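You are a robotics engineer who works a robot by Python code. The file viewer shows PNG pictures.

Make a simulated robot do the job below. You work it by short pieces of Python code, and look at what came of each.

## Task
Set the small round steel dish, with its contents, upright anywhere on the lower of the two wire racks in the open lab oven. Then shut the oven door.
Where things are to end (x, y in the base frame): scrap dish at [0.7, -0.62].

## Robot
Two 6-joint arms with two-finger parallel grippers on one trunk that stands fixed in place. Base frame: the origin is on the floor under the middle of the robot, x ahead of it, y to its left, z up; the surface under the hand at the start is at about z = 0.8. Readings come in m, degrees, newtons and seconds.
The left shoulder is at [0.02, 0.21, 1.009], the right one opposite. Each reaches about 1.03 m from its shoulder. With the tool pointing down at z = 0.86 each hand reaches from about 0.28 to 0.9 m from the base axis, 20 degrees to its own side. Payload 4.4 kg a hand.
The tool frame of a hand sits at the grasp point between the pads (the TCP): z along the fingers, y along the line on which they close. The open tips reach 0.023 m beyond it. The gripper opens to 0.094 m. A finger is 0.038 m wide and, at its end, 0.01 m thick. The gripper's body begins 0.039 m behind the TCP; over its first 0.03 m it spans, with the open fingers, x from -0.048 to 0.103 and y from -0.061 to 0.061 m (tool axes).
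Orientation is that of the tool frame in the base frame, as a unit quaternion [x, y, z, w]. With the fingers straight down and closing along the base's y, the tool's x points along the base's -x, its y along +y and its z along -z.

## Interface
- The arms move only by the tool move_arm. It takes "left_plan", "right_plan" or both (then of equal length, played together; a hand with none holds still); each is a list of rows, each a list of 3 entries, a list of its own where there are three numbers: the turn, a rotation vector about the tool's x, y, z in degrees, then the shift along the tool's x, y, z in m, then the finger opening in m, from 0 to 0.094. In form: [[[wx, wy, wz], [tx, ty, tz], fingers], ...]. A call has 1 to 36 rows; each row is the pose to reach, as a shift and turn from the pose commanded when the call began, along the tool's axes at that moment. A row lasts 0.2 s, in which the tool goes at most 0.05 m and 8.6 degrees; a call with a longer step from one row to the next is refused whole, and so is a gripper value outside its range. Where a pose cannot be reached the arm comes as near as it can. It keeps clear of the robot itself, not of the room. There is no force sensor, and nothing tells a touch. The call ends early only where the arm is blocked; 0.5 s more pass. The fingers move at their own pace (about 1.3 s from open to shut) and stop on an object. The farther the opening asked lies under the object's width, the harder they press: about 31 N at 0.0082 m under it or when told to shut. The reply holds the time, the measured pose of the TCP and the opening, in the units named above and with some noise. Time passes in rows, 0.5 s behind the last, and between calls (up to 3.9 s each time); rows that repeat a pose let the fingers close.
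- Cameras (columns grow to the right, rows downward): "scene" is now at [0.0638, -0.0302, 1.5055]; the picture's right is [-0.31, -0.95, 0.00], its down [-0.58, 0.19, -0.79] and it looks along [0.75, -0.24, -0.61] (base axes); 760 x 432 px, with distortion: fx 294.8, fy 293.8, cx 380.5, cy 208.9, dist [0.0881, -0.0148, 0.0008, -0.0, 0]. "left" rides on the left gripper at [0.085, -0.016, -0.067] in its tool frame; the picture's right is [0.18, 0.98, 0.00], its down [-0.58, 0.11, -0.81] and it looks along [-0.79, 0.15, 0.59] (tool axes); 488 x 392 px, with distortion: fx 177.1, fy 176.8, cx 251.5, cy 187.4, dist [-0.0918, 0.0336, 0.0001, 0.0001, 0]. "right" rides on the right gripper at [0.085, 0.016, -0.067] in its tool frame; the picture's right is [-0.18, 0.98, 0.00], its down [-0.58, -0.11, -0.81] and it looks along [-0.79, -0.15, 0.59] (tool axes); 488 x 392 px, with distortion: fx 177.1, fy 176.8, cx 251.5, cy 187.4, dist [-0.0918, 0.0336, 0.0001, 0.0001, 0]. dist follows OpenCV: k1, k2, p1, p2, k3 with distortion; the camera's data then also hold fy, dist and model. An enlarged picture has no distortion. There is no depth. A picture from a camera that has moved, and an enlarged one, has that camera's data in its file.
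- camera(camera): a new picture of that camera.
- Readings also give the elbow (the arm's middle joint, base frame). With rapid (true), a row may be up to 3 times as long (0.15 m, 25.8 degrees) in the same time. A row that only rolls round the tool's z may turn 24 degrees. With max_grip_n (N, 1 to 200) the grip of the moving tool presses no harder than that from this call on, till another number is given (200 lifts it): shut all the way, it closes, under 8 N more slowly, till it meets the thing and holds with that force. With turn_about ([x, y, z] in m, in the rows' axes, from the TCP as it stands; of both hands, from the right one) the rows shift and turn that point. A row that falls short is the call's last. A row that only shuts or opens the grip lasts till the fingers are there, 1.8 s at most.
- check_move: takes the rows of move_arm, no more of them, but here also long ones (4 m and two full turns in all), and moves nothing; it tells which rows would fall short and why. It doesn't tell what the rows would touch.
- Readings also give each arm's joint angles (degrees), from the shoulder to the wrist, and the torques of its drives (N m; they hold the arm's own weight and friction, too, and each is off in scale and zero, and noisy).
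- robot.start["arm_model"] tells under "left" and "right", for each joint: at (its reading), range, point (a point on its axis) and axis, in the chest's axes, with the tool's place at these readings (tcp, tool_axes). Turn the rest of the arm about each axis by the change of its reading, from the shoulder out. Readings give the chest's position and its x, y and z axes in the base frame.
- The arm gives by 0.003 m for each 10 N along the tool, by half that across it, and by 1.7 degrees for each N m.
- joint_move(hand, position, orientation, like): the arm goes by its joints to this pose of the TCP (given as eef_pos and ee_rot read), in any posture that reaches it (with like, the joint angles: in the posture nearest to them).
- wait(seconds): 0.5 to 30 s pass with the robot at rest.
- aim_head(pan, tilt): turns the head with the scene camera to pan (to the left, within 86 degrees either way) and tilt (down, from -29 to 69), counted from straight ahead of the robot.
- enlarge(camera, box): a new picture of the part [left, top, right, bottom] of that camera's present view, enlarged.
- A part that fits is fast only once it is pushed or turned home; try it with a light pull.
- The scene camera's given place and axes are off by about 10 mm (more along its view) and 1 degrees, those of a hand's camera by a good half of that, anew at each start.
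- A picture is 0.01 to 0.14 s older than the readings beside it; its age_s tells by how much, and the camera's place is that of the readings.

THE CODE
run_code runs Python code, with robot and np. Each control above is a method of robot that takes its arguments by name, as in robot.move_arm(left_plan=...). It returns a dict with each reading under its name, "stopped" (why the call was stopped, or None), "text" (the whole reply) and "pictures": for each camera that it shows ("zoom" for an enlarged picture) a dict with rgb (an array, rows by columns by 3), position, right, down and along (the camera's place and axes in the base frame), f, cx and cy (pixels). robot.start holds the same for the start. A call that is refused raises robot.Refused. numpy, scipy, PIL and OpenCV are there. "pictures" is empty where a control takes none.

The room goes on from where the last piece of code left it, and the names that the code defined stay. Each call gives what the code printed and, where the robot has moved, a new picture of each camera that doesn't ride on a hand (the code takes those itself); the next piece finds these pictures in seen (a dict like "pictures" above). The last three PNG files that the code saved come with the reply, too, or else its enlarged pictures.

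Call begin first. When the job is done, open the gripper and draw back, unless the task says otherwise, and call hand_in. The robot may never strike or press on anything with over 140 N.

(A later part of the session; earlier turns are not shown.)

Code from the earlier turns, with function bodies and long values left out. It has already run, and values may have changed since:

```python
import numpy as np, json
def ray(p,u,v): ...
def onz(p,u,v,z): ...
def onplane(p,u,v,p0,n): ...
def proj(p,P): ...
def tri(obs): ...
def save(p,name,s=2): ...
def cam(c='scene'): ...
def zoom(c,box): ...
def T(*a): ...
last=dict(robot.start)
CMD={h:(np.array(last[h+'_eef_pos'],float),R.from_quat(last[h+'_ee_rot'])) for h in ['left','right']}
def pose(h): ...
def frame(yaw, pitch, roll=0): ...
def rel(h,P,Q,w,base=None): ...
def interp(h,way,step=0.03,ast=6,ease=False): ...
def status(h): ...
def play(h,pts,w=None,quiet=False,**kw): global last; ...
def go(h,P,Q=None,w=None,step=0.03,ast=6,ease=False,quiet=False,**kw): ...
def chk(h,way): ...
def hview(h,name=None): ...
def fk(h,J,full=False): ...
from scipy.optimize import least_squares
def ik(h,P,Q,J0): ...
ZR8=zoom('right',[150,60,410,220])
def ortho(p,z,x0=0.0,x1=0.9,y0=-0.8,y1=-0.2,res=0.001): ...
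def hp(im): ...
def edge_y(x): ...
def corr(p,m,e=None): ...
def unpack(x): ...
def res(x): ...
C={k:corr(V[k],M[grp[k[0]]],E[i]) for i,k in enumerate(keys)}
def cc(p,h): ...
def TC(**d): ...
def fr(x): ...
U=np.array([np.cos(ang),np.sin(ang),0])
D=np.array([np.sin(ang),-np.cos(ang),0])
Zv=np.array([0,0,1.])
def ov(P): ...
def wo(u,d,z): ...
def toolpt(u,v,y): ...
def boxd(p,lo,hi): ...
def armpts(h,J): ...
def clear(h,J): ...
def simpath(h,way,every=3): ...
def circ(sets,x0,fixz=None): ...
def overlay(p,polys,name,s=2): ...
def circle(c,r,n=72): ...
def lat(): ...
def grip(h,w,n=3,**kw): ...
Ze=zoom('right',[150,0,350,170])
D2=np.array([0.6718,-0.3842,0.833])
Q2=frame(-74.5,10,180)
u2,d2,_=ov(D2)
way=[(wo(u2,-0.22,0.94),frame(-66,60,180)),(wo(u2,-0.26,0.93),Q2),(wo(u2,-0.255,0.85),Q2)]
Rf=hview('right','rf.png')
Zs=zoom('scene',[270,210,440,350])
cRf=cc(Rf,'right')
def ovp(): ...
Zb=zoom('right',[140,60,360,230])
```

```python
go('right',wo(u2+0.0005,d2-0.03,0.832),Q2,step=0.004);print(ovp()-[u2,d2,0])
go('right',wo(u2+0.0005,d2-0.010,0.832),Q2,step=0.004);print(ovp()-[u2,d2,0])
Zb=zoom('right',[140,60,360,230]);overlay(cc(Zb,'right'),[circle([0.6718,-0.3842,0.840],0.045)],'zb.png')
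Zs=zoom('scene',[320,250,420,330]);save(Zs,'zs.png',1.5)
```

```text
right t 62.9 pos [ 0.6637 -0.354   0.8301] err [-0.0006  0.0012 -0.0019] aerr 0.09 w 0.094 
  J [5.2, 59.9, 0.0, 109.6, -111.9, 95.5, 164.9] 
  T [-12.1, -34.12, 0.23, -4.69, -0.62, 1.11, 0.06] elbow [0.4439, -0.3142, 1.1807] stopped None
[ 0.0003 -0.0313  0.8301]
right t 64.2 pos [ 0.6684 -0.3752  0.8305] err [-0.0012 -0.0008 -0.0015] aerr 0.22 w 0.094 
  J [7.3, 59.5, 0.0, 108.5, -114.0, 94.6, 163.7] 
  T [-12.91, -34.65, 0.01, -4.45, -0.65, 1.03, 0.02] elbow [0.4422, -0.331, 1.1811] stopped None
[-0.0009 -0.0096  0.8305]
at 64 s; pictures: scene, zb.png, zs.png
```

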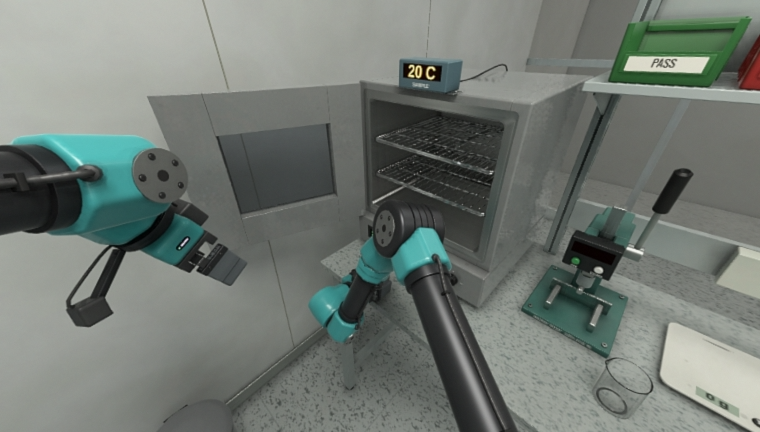

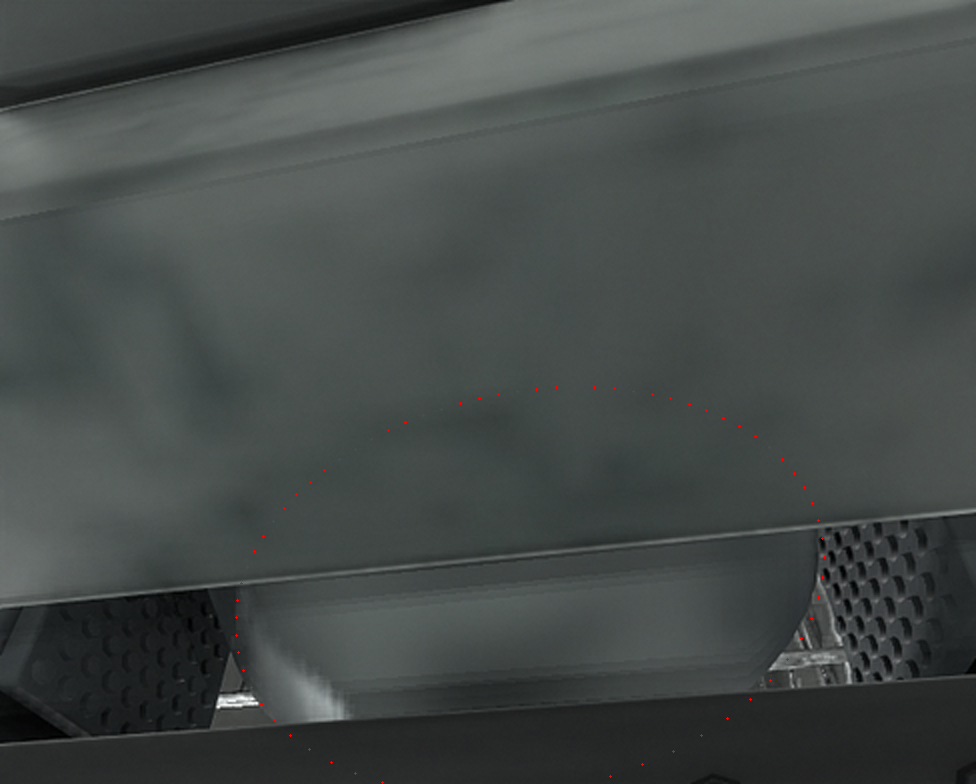

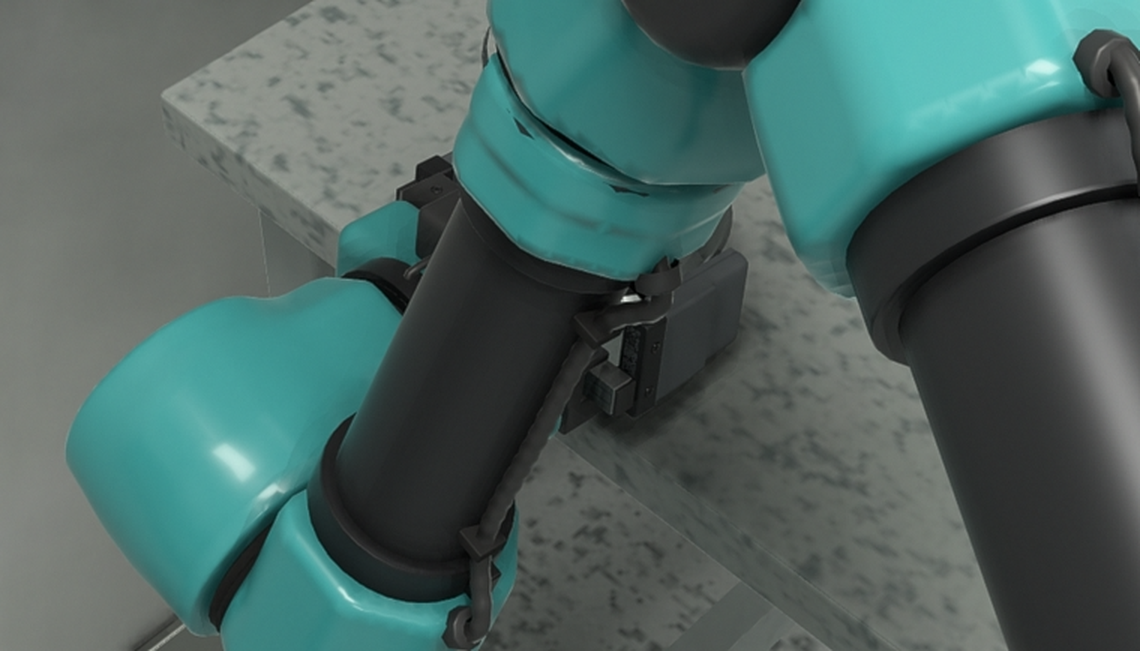

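```python
grip('right',0.07,n=4,max_grip_n=20)
G2=ovp();print(G2)
go('right',wo(u2,d2-0.012,0.845),Q2,step=0.004,ease=True)
Zb=zoom('right',[140,60,360,230]);save(Zb,'zb1.png',1)
go('right',wo(u2,d2-0.035,0.93),Q2,step=0.012,ease=True)
Rg=hview('right','rg.png');Zb=zoom('right',[140,60,360,230]);save(Zb,'zb.png',2)
```

```text
right t 65.6 pos [ 0.6684 -0.3749  0.8306] err [-0.0012 -0.0005 -0.0014] aerr 0.22 w 0.0911 
  J [7.3, 59.5, 0.0, 108.5, -114.0, 94.6, 163.7] 
  T [-12.59, -34.84, 0.04, -4.56, -0.56, 1.09, 0.04] elbow [0.4388, -0.3305, 1.1795] stopped None
[ 0.0388 -0.1834  0.8306]
right t 67.6 pos [ 0.6677 -0.3733  0.8461] err [-0.0009 -0.0007  0.0011] aerr 0.22 w 0.0911 
  J [6.5, 58.1, 0.0, 109.5, -113.3, 94.5, 163.1] 
  T [-12.61, -35.12, 0.14, -4.75, -0.58, 1.18, -0.01] elbow [0.4346, -0.3284, 1.1908] stopped None
right t 70.5 pos [ 0.6617 -0.3517  0.9293] err [-0.0007 -0.0012 -0.0007] aerr 0.15 w 0.0911 
  J [1.3, 50.1, 0.0, 113.1, -108.6, 94.2, 158.6] 
  T [-11.82, -33.0, 0.28, -5.99, -0.68, 1.14, 0.02] elbow [0.4061, -0.3098, 1.2588] stopped None
at 71 s; pictures: scene, zb1.png, rg.png, zb.png
```

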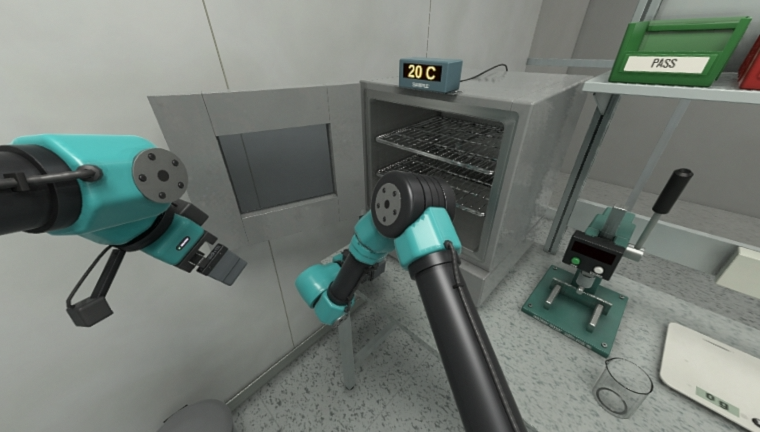

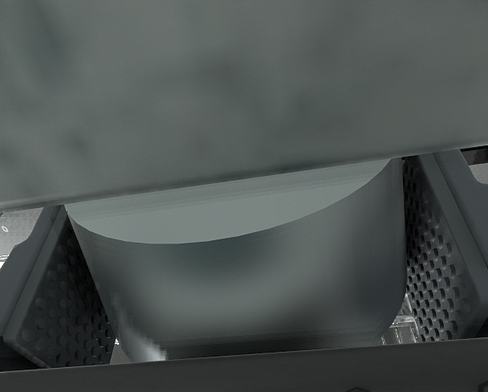

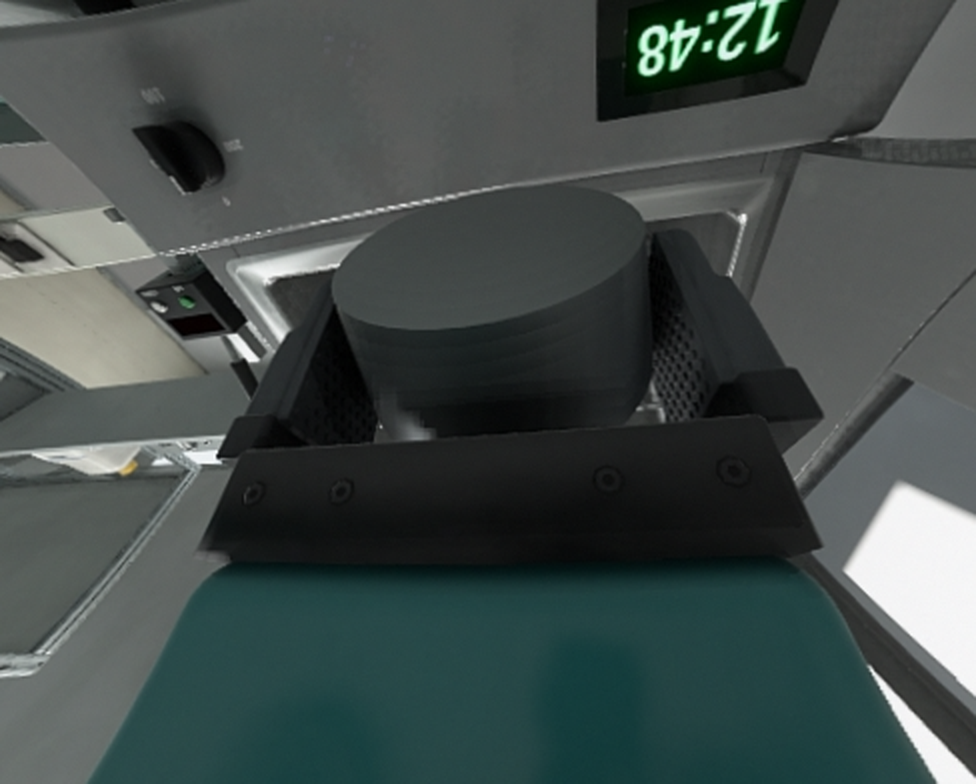

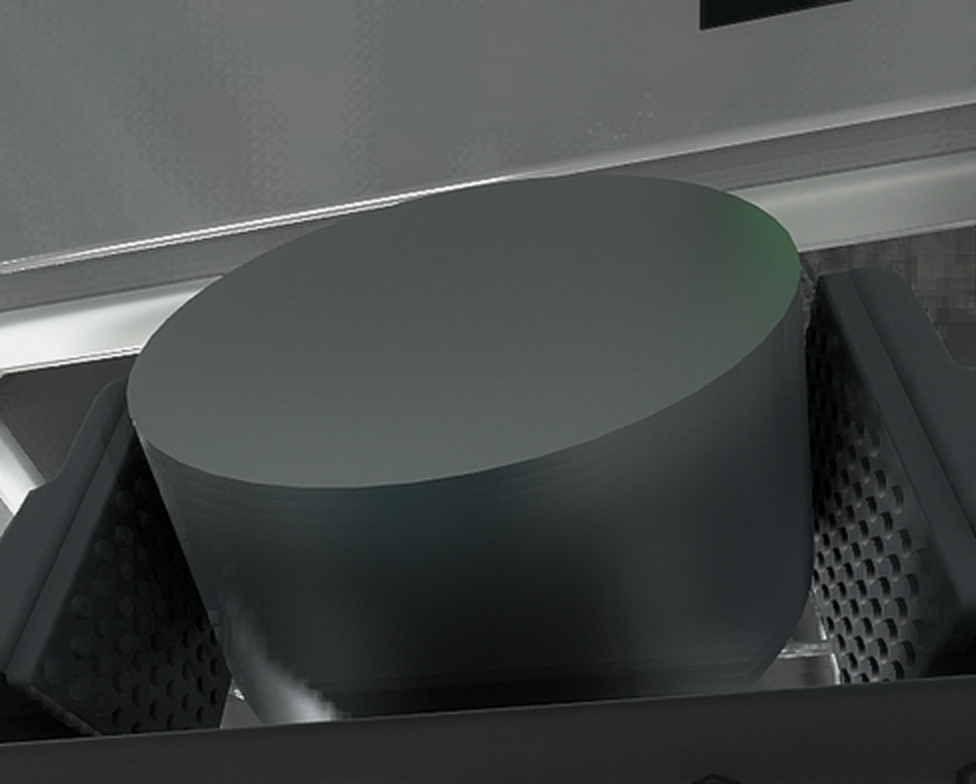

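```python
ZB0=Zb
P,Q=pose('right');cb=cc(Zb,'right')
basept=np.array([(127,392),(150,340),(222,278),(330,225),(450,190),(600,175),(700,187),(770,217),(800,262),(780,318),(720,375),(620,430),(500,468),(350,488),(230,480),(160,450)])/2-.25
def fitbase(p,uv,P):
    def f(x):
        n=np.array([0,0,1.])+x[3]*U+x[4]*D;n/=np.linalg.norm(n);c=P+x[0]*U+x[1]*D+x[2]*Zv
        return [(np.linalg.norm(onplane(p,u,v,c,n)-c)-0.0405)*1000 for u,v in uv]
    s=least_squares(f,[0,0.01,-0.03,0,0],x_scale=[.001]*3+[.02]*2);return s.x[:3],np.degrees(s.x[3:]),np.round(s.fun,1)
print(fitbase(cb,basept,P))
way=[(wo(0.004,-0.16,1.14),Q2),(wo(0.004,-0.11,1.14),Q2)]
simpath('right',way)
go('right',*way[0],step=0.02,ease=True)
Rh=hview('right','rh.png');Zh=zoom('right',[90,0,420,230]);save(Zh,'zh.png',2)
```

```text
(array([-0.0004,  0.0102, -0.031 ]), array([-0.0756,  0.0908]), array([ 0.2, -0. , -0.2, -0.1,  0.3, -0. , -0.3,  0. ,  0.3, -0. , -0.1,
        0. , -0. , -0.1,  0.1, -0. ]))
0 [ 0.6598 -0.3575  0.9563] [   1.   47.  114. -109.   94.  157.]
3 [ 0.6518 -0.3786  1.035 ] [   0.   39.  115. -108.   92.  150.]
6 [ 0.6438 -0.3997  1.1138] [  -0.   31.  114. -108.   89.  141.]
9 [ 0.6545 -0.4549  1.14  ] [   4.   29.  110. -111.   85.  136.]
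{'oven': (0.128, 'flange'), 'knob': (0.256, 'flange'), 'tester': (0.325, 'elbow'), 'table': (0.147, 'flange'), 'beaker': (0.33, 'upper')}
right t 74.6 pos [ 0.6406 -0.4073  1.1411] err [-0.0005 -0.0005  0.0011] aerr 0.16 w 0.0911 
  J [-0.8, 29.0, 0.0, 113.2, -107.2, 88.6, 138.3] 
  T [-9.94, -27.56, 0.29, -9.0, -0.93, 0.85, 0.05] elbow [0.2835, -0.3389, 1.3723] stopped None
at 75 s; pictures: scene, rh.png, zh.png
```

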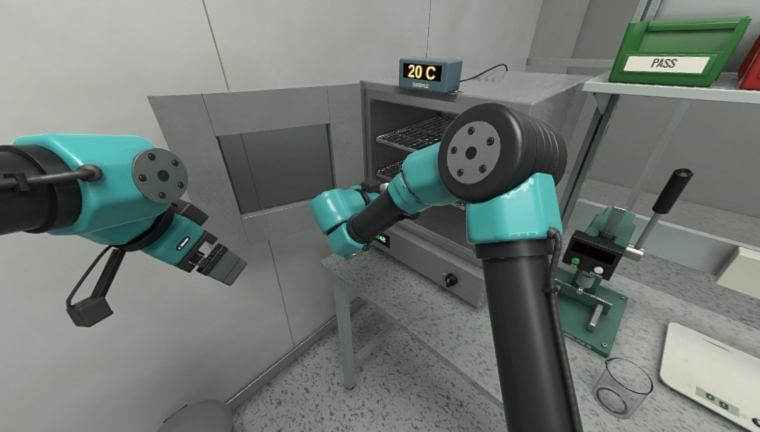

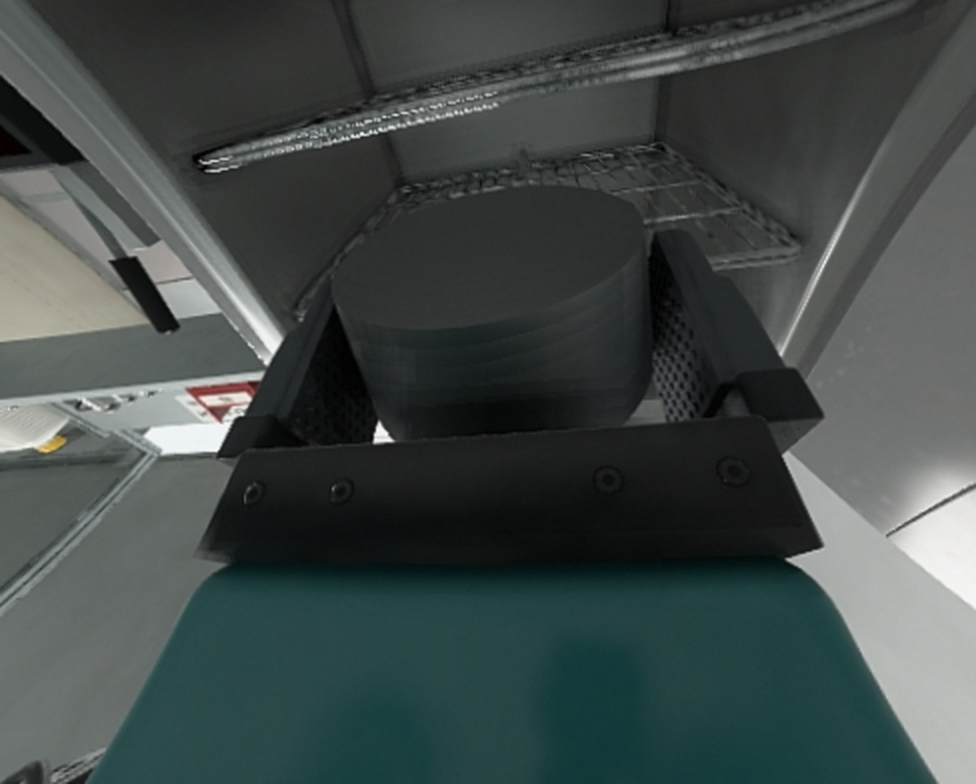

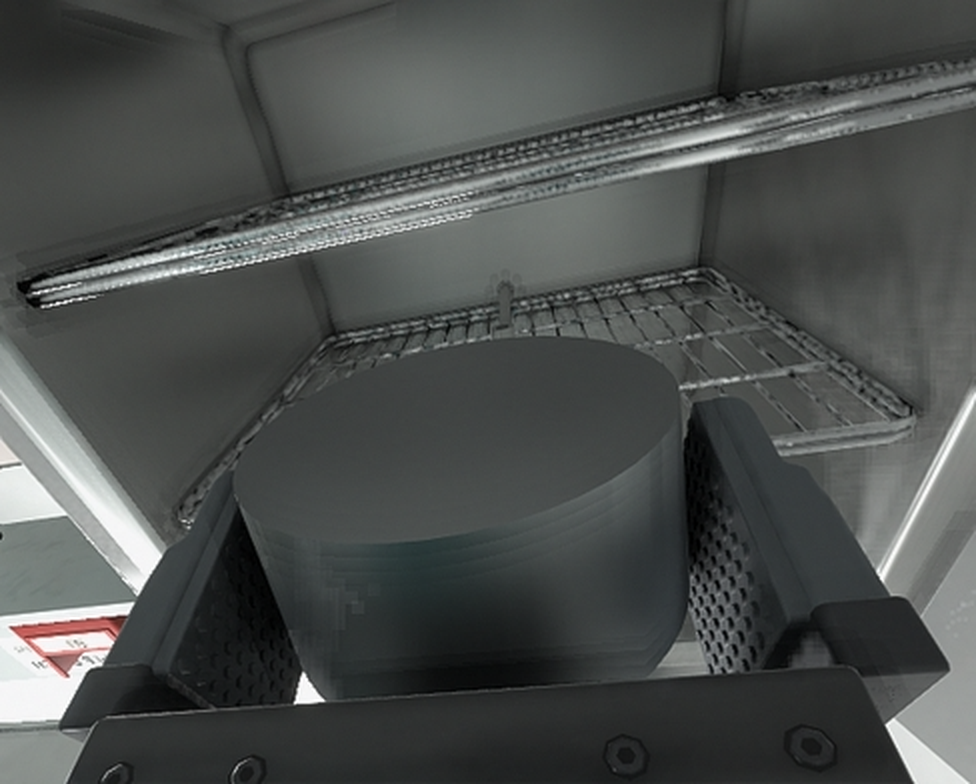

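```python
cZh=cc(Zh,'right');cZ8=cc(ZR8,'right')
for n,u,v in [('low top',600,193),('low bot',600,147),('low top',300,256),('low bot',300,222),('low top',850,141),('low bot',850,92),('up bot',830,428),('up top',830,451)]:
    print(n,ov(onplane(cZh,u/2-.25,v/2-.25,wo(0,-0.002,0),D)))
for n,u,v in [('low bot',500,305),('low top',500,331),('up bot',500,546),('up top',500,566)]:
    print(n,ov(onplane(cZ8,u/2-.25,v/2-.25,wo(0,-0.002,0),D)))
X,e=T((cZh,506,283),(cZ8,468,520));print('stub',ov(X),e)
X,e=T((cZh,25,293),(cZ8,110,368));print('lfr',ov(X),e)
X,e=T((cZh,916,420),(C['R1'],851,513),(C['R6'],812,478));print('ufl',ov(X),e)
print(pose('left')[0])
for P,Q in [(wo(0.17,-0.42,1.24),frame(-92,50,180)),(wo(0.2,-0.40,1.24),frame(-100,50,180))]:
    J,e=ik('left',P,Q,last['left_joint angles']);print(P,np.round(J),e,[ (np.round(ov(p),2),n) for p,r,n in armpts('left',J)[-3:]])
```

```text
low top [ 0.0509 -0.002   1.0961]
low bot [ 0.0509 -0.002   1.0835]
low top [-0.0678 -0.002   1.0954]
low bot [-0.0632 -0.002   1.0851]
low top [ 0.1351 -0.002   1.0967]
low bot [ 0.1312 -0.002   1.0841]
up bot [ 0.1598 -0.002   1.2036]
up top [ 0.1634 -0.002   1.2162]
low bot [ 0.0155 -0.002   1.0861]
low top [ 0.0143 -0.002   1.099 ]
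up bot [ 0.0043 -0.002   1.208 ]
up top [ 0.0034 -0.002   1.2183]
stub [0.0087 0.3102 1.1795] [0.0041, 0.0041]
lfr [-0.197   0.006   1.0893] [0.0018, 0.0018]
ufl [0.2034 0.0035 1.2108] [0.002, 0.0015, 0.002]
[0.4996 0.0012 1.2193]
[ 0.7316 -0.1118  1.24  ] [-29.  57.   0.  28.  18.  87. -62.] 1.4136209892533394e-09 [(array([ 0.15, -0.49,  1.42]), 'foreend'), (array([ 0.2 , -0.53,  1.38]), 'wrist'), (array([ 0.19, -0.49,  1.32]), 'flange')]
[ 0.7658 -0.1231  1.24  ] [-28.  67.   0.   8.  20.  98. -66.] 0.030006594276024433 [(array([ 0.17, -0.48,  1.41]), 'foreend'), (array([ 0.22, -0.52,  1.36]), 'wrist'), (array([ 0.21, -0.48,  1.31]), 'flange')]
at 75 s; pictures: none, as the robot has not moved
```

```python
go('right',wo(0.004,-0.07,1.137),Q2,step=0.012,ease=True);print(ovp())
Zh=zoom('right',[90,0,420,230]);save(Zh,'zh1.png',1.5);cZh=cc(Zh,'right')
go('right',wo(0.004,-0.02,1.137),Q2,step=0.006);print(ovp())
Zh2=zoom('right',[90,0,420,230])
line=lambda d,z:np.array([wo(u,d,z) for u in np.arange(-0.195,0.196,0.01)])
overlay(cc(Zh2,'right'),[line(-0.002,1.097),line(-0.002,1.085),line(-0.002,1.205)],'zh.png')
```

```text
right t 77.7 pos [ 0.6639 -0.4927  1.1363] err [-0.0012  0.0008 -0.0007] aerr 0.16 w 0.0911 
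  J [7.9, 29.8, 0.0, 106.8, -113.5, 81.4, 135.0] 
  T [-10.15, -29.97, 0.38, -9.44, -0.94, 0.79, -0.01] elbow [0.2835, -0.3783, 1.3589] stopped None
[ 0.003  -0.0711  1.1363]
right t 79.8 pos [ 0.6795 -0.5427  1.1385] err [ 0.001  -0.001   0.0015] aerr 0.16 w 0.0911 
  J [12.1, 31.0, 0.0, 101.6, -116.0, 77.0, 132.6] 
  T [-10.54, -31.18, 0.25, -9.31, -0.94, 0.78, 0.05] elbow [0.2889, -0.3943, 1.3481] stopped None
[ 0.0047 -0.0187  1.1385]
at 80 s; pictures: scene, zh1.png, zh.png
```

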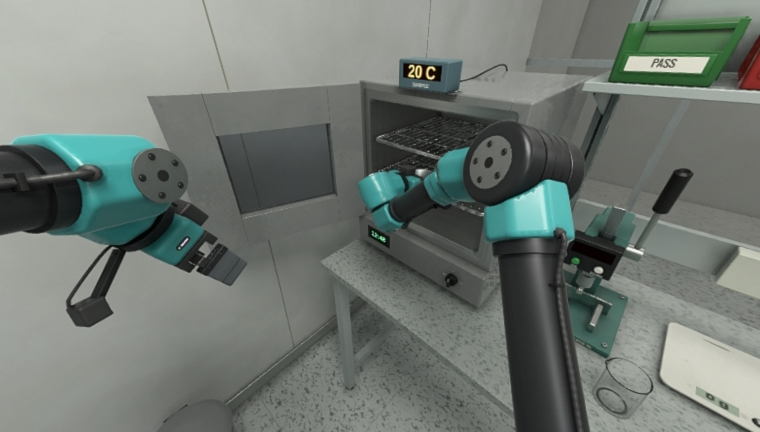

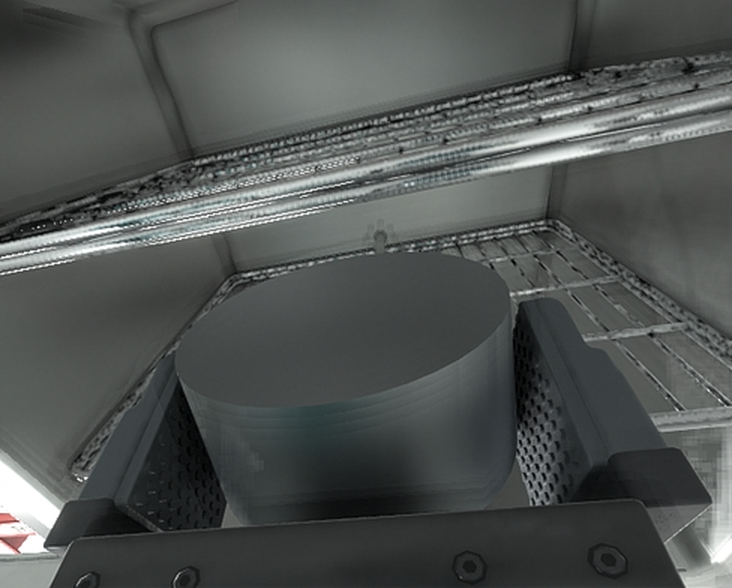

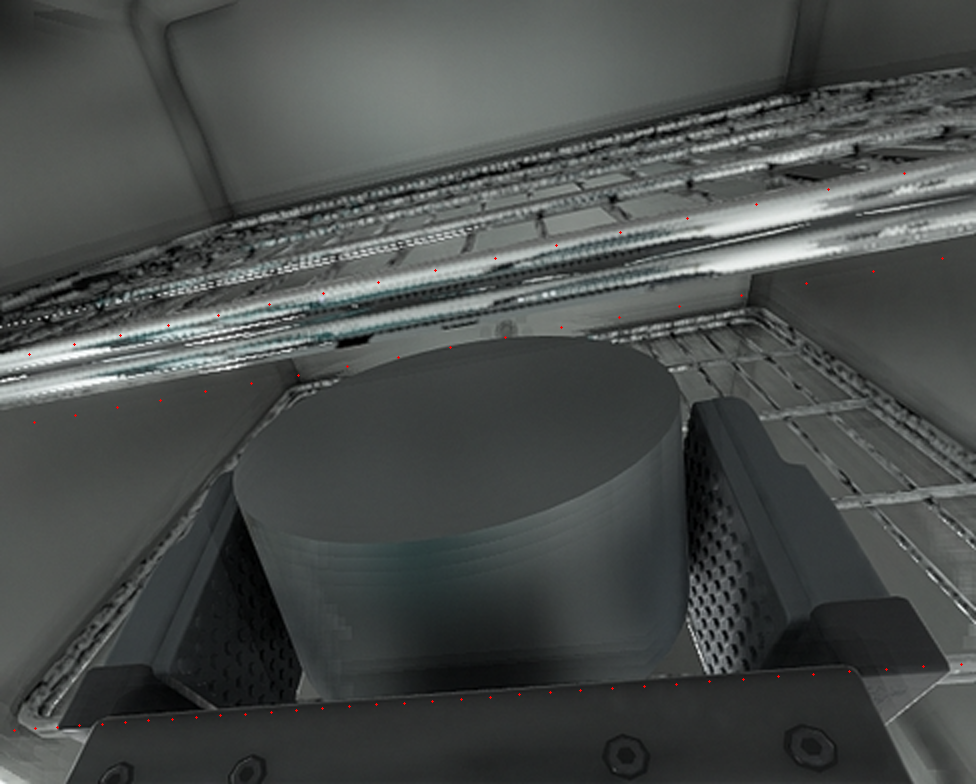

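```python
go('right',wo(0.004,0.02,1.135),Q2,step=0.005);print(ovp())
Zh1=zoom('right',[90,0,420,230]);save(Zh1,'zh1.png',1.5)
go('right',wo(0.004,0.052,1.135),Q2,step=0.004);print(ovp())
Zh2=zoom('right',[90,0,420,230])
overlay(cc(Zh2,'right'),[line(-0.002,1.097),line(-0.002,1.085)],'zh.png')
Zs=zoom('scene',[360,110,500,240]);save(Zs,'zs.png',2)
```

```text
right t 82.0 pos [ 0.6893 -0.5799  1.1328] err [ 0.0001  0.0003 -0.0022] aerr 0.16 w 0.0911 
  J [15.3, 32.5, 0.0, 97.2, -117.7, 73.5, 131.0] 
  T [-10.14, -32.99, 0.11, -10.04, -0.93, 0.75, 0.01] elbow [0.2966, -0.4094, 1.332] stopped None
[0.0042 0.0197 1.1328]
right t 84.2 pos [ 0.6969 -0.6111  1.1337] err [-0.0009 -0.0001 -0.0013] aerr 0.16 w 0.0911 
  J [17.7, 33.6, 0.0, 93.3, -118.8, 70.5, 129.4] 
  T [-10.61, -33.16, 0.31, -10.25, -0.75, 0.73, -0.01] elbow [0.2978, -0.4215, 1.3217] stopped None
[0.0032 0.0518 1.1337]
at 84 s; pictures: scene, zh1.png, zh.png, zs.png
```

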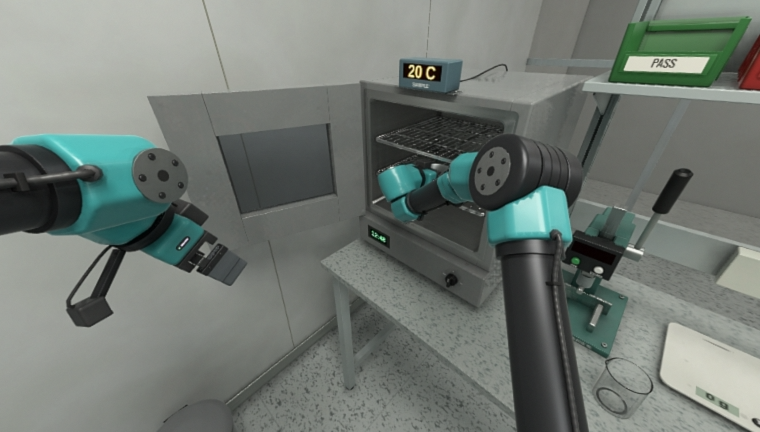

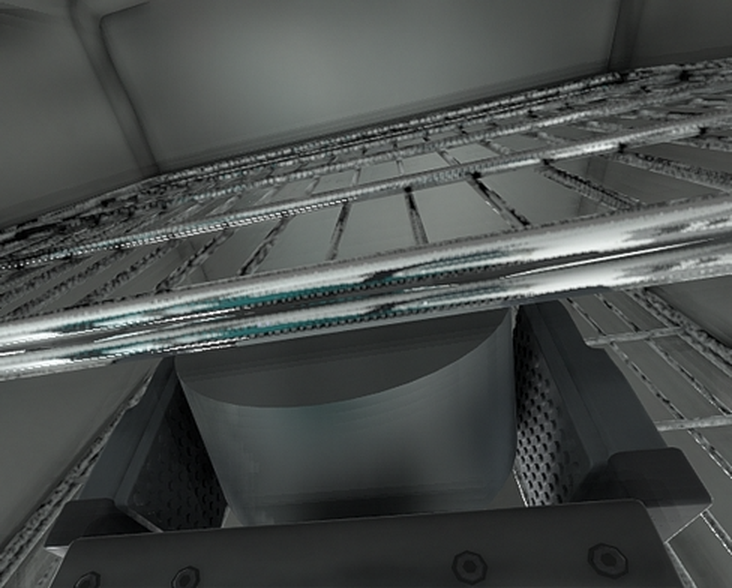

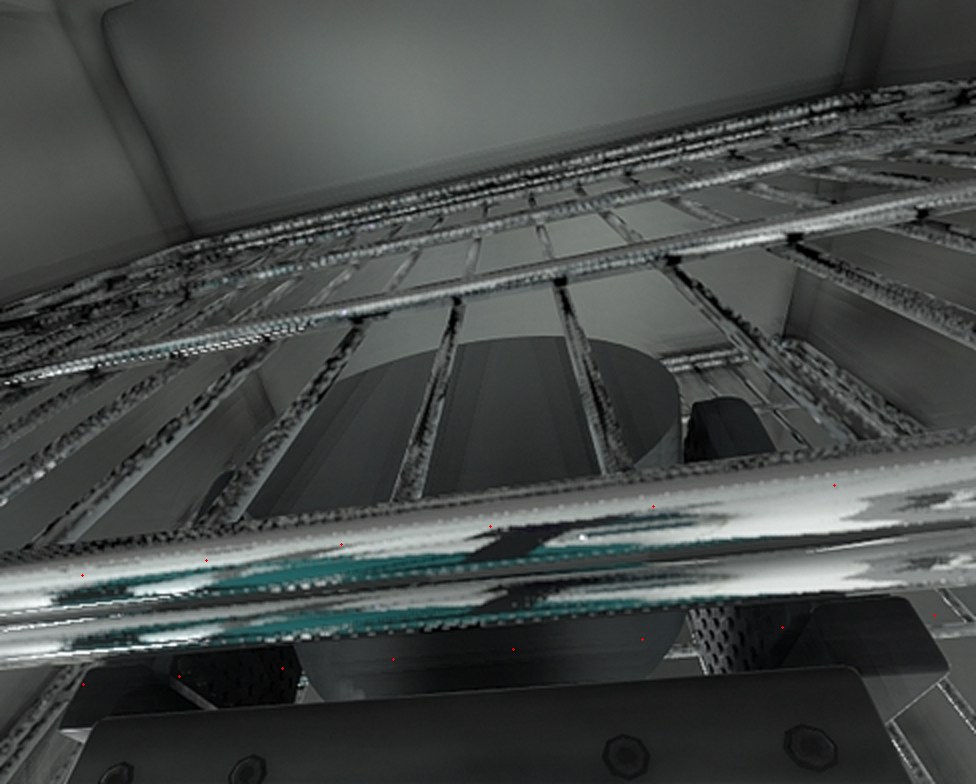

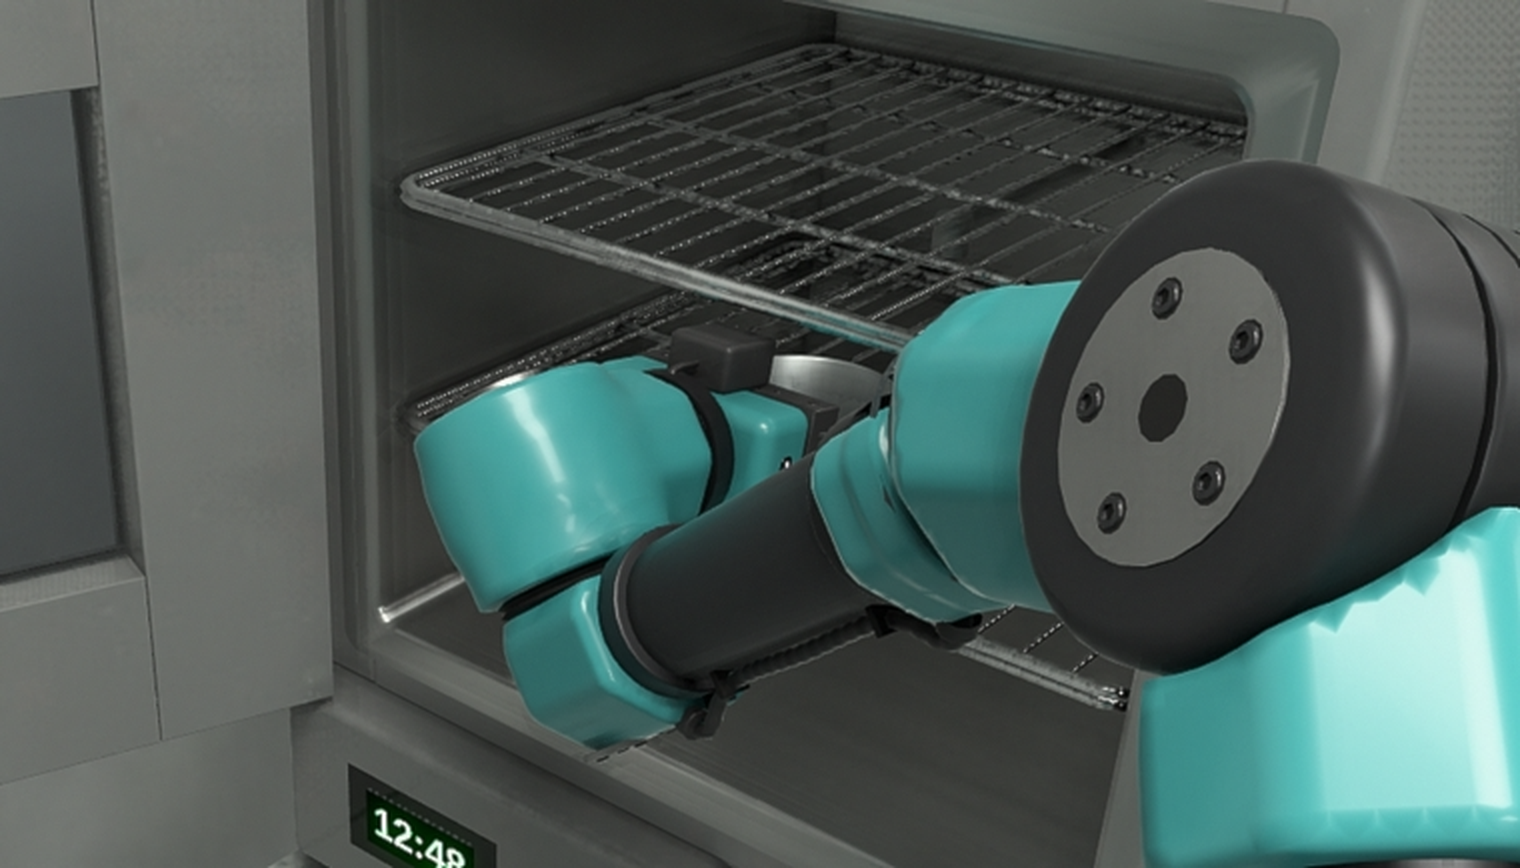

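```python
c1=cc(Zh1,'right');c2=cc(Zh2,'right')
for a,b in [((408,190),(560,279)),((345,203),(457,299)),((473,177),(672,260))]:
    X,e=tri([(c1,a[0]/1.5-.17,a[1]/1.5-.17),(c2,b[0]/2-.25,b[1]/2-.25)]);print(ov(X),e)
for z in [1.131,1.129,1.127]:
    go('right',wo(0.004,0.052,z),Q2,step=0.002,quiet=True);print(z,ovp(),last['right_joint torques'],last['right_width'])
Zh3=zoom('right',[90,0,420,230]);save(Zh3,'zh.png',2)
```

```text
[0.0248 0.0694 1.0867] [0.0001, 0.0001]
[0.0056 0.0784 1.0883] [0.0005, 0.0005]
[0.0436 0.0725 1.0874] [0.0003, 0.0003]
1.131 [0.0022 0.0511 1.1294] [-10.38, -33.87, -0.04, -10.07, -0.86, 0.8, 0.05] 0.0911
1.129 [0.0034 0.0511 1.1287] [-11.0, -33.75, 0.26, -10.24, -0.71, 0.88, 0.05] 0.0911
1.127 [0.003  0.0518 1.1275] [-10.94, -34.41, 0.18, -9.71, -0.9, 0.73, 0.05] 0.0911
at 86 s; pictures: scene, zh.png
```

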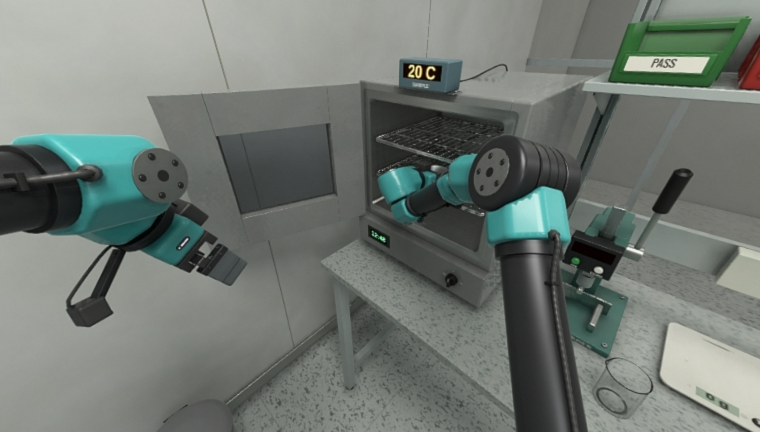

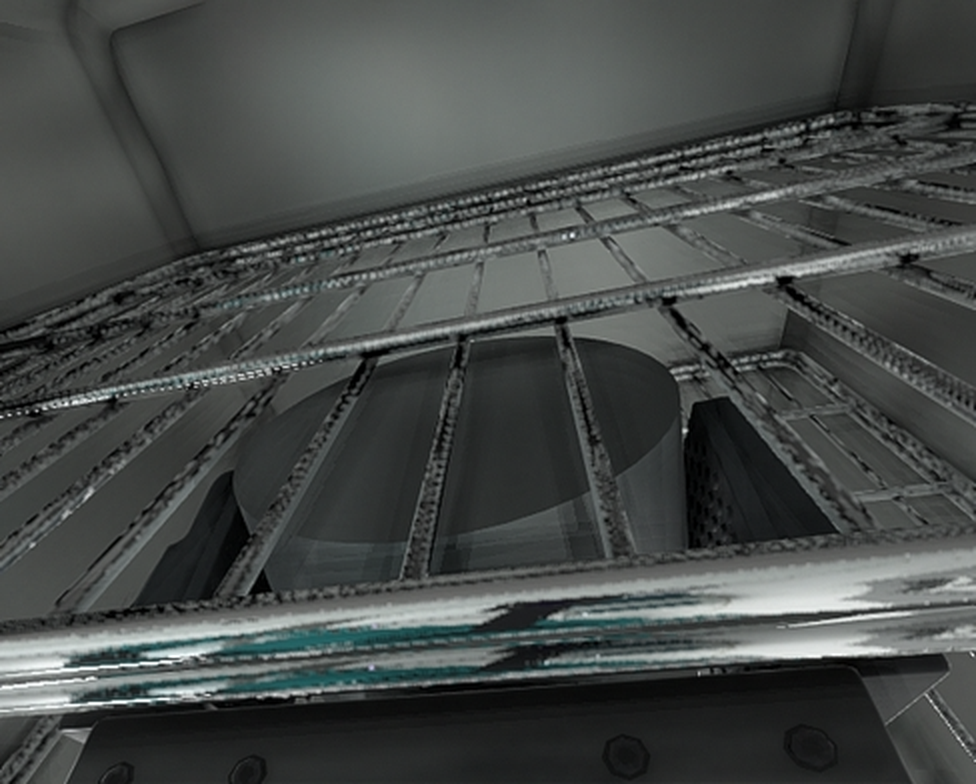

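```python
for z in [1.1255,1.124,1.1225,1.121]:
    go('right',wo(0.004,0.052,z),Q2,step=0.002,quiet=True);Tq=last['right_joint torques'];print(z,ovp(),Tq,last['right_width'])
    if Tq[1]>-31.8 or Tq[3]>-8.8 or ovp()[2]-z>0.0025: break
Zh4=zoom('right',[90,0,420,230]);save(Zh4,'zh.png',2)
```

```text
1.1255 [0.003  0.0516 1.1272] [-11.26, -29.35, 0.22, -8.42, -0.44, 0.16, 0.09] 0.0911
at 87 s; pictures: scene, zh.png
```

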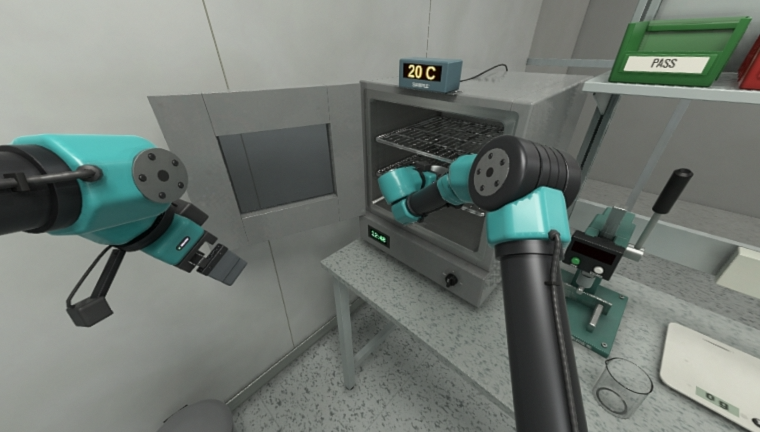

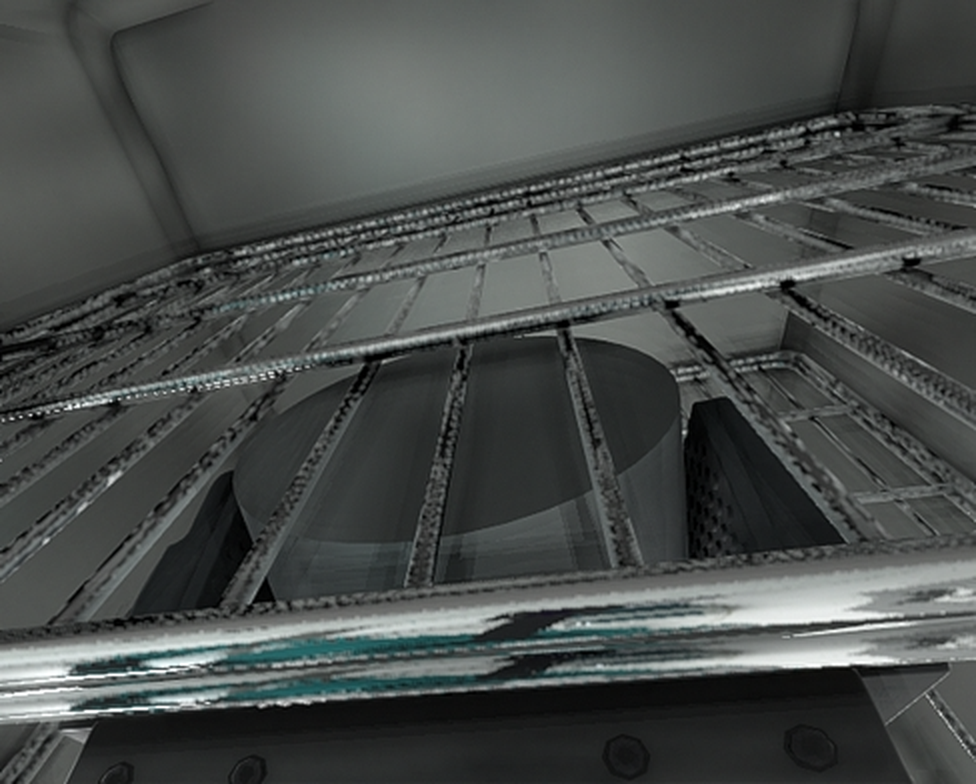

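```python
go('right',wo(0.004,0.052,1.1265),Q2,step=0.002,quiet=True)
grip('right',0.094,n=4);print(ovp())
Zh5=zoom('right',[90,0,420,230]);save(Zh5,'zh1.png',1.5)
go('right',wo(0.004,0.025,1.129),Q2,step=0.003);print(ovp())
go('right',wo(0.004,-0.04,1.131),Q2,step=0.008);print(ovp())
Zh6=zoom('right',[90,0,420,230]);overlay(cc(Zh6,'right'),[circle(wo(0.003,0.0618,1.0965),0.0405)],'zh.png')
```

```text
right t 88.1 pos [ 0.6973 -0.6102  1.1245] err [-0.0005  0.0008 -0.002 ] aerr 0.34 w 0.0942 
  J [18.0, 34.1, 0.0, 93.7, -119.3, 70.9, 130.4] 
  T [-10.73, -33.72, 0.28, -10.04, -0.69, 0.69, 0.04] elbow [0.3016, -0.4214, 1.3188] stopped None
[0.0038 0.0511 1.1245]
right t 90.4 pos [ 0.6911 -0.5852  1.1289] err [ 0.0006 -0.0002 -0.0001] aerr 0.34 w 0.0942 
  J [15.9, 33.1, 0.0, 96.7, -118.3, 73.2, 131.4] 
  T [-10.41, -32.59, 0.3, -9.57, -0.68, 0.79, -0.03] elbow [0.301, -0.4095, 1.3307] stopped None
[0.0045 0.0253 1.1289]
right t 92.7 pos [ 0.6729 -0.5231  1.1316] err [-0.0003 -0.0007  0.0006] aerr 0.16 w 0.0942 
  J [10.8, 30.9, 0.0, 104.0, -115.5, 78.9, 134.3] 
  T [-10.48, -29.64, 0.19, -9.05, -0.72, 0.88, 0.06] elbow [0.2906, -0.3867, 1.3462] stopped None
[ 0.0036 -0.0394  1.1316]
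at 93 s; pictures: scene, zh1.png, zh.png
```

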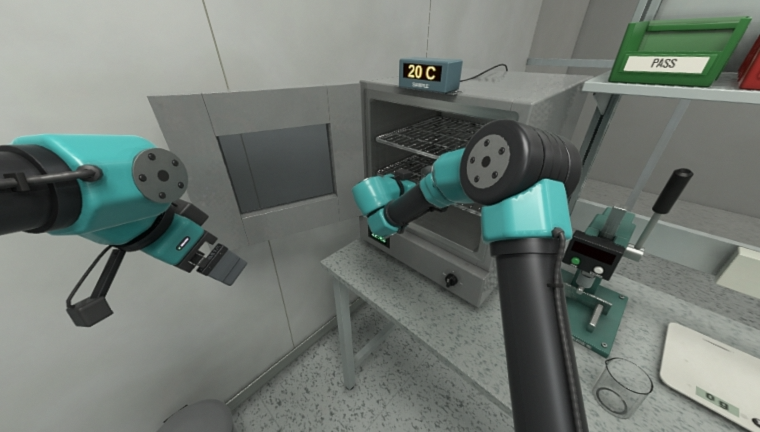

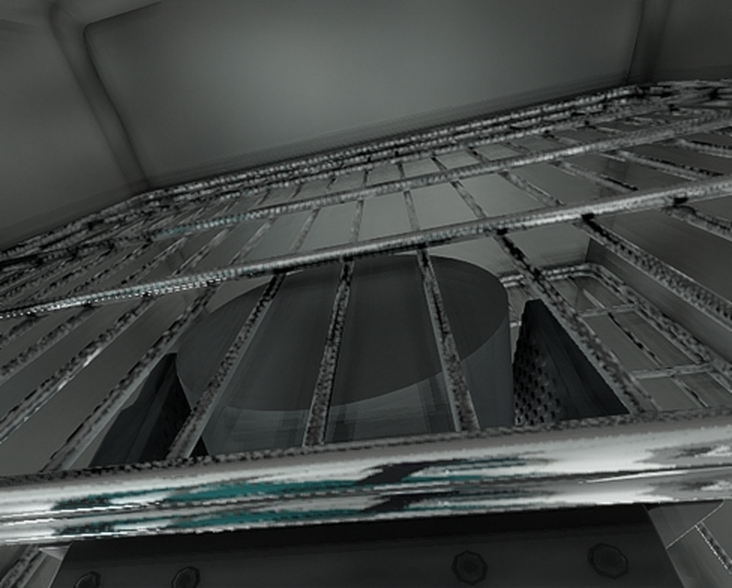

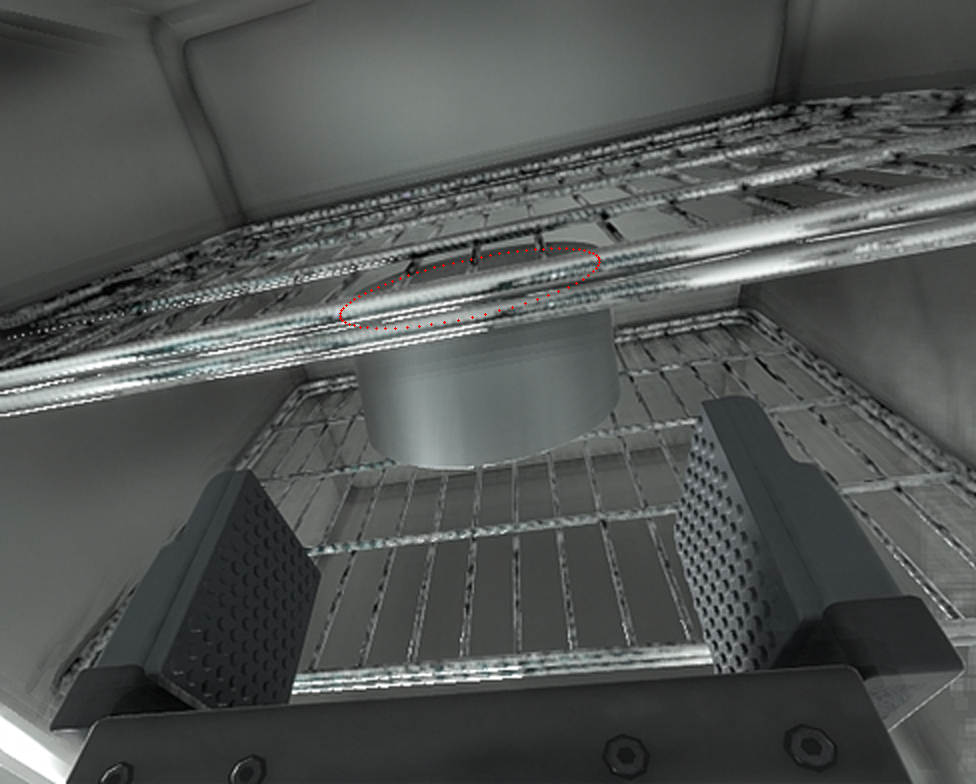

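```python
way=[(wo(0.0,-0.16,1.135),Q2),(wo(-0.08,-0.19,1.2),frame(-70,50,180)),(np.array([0.36,-0.42,1.18]),frame(-60,80,180)),(np.array([0.27,-0.47,1.08]),frame(-65,90,180))]
simpath('right',way)
play('right',interp('right',way[:2],step=0.025))
Ri=hview('right','ri.png')
play('right',interp('right',way[2:],step=0.025))
Zs=zoom('scene',[375,125,505,225]);overlay(cc(Zs,'scene'),[circle([0.7,-0.62,1.1365],0.045)],'zs.png')
```

```text
0 [ 0.666  -0.4995  1.1318] [   9.   30.  106. -114.   81.  135.]
3 [ 0.6444 -0.4307  1.1342] [   2.   29.  113. -110.   87.  138.]
6 [ 0.6129 -0.4057  1.1536] [ -3.  23. 116. -98.  80. 133.]
9 [ 0.5765 -0.4024  1.1814] [ -5.  15. 115. -81.  70. 120.]
12 [ 0.5247 -0.4031  1.1971] [ -7.   7. 116. -63.  66. 105.]
15 [ 0.4423 -0.4116  1.1886] [ -5.  -2. 121. -48.  63.  91.]
18 [ 0.36 -0.42  1.18] [ -1. -11. 125. -32.  64.  74.]
21 [ 0.306 -0.45   1.12 ] [ 11. -13. 132. -27.  57.  66.]
23 [ 0.27 -0.47  1.08] [ 20. -12. 135. -24.  52.  59.]
{'oven': (0.082, 'flange'), 'knob': (0.23, 'foreend'), 'tester': (0.207, 'flange'), 'table': (0.253, 'foreend'), 'beaker': (0.265, 'flange')}
right t 95.5 pos [ 0.5512 -0.4002  1.1999] err [-0.0009  0.0001 -0.0001] aerr 0.35 w 0.0942 
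  J [-7.1, 10.4, 0.0, 113.1, -66.9, 67.5, 109.0] 
  T [-6.34, -16.84, 0.16, -10.76, -1.22, 0.19, 0.01] elbow [0.1431, -0.3488, 1.4403] stopped None
right t 98.8 pos [ 0.2698 -0.4685  1.0783] err [-0.0002  0.0015 -0.0017] aerr 0.11 w 0.0942 
  J [19.8, -12.3, 0.0, 135.5, -23.9, 52.4, 59.2] 
  T [-1.7, -9.04, 0.15, -9.52, -0.94, 0.07, 0.03] elbow [-0.0372, -0.3496, 1.4517] stopped None
at 99 s; pictures: scene, ri.png, zs.png
```

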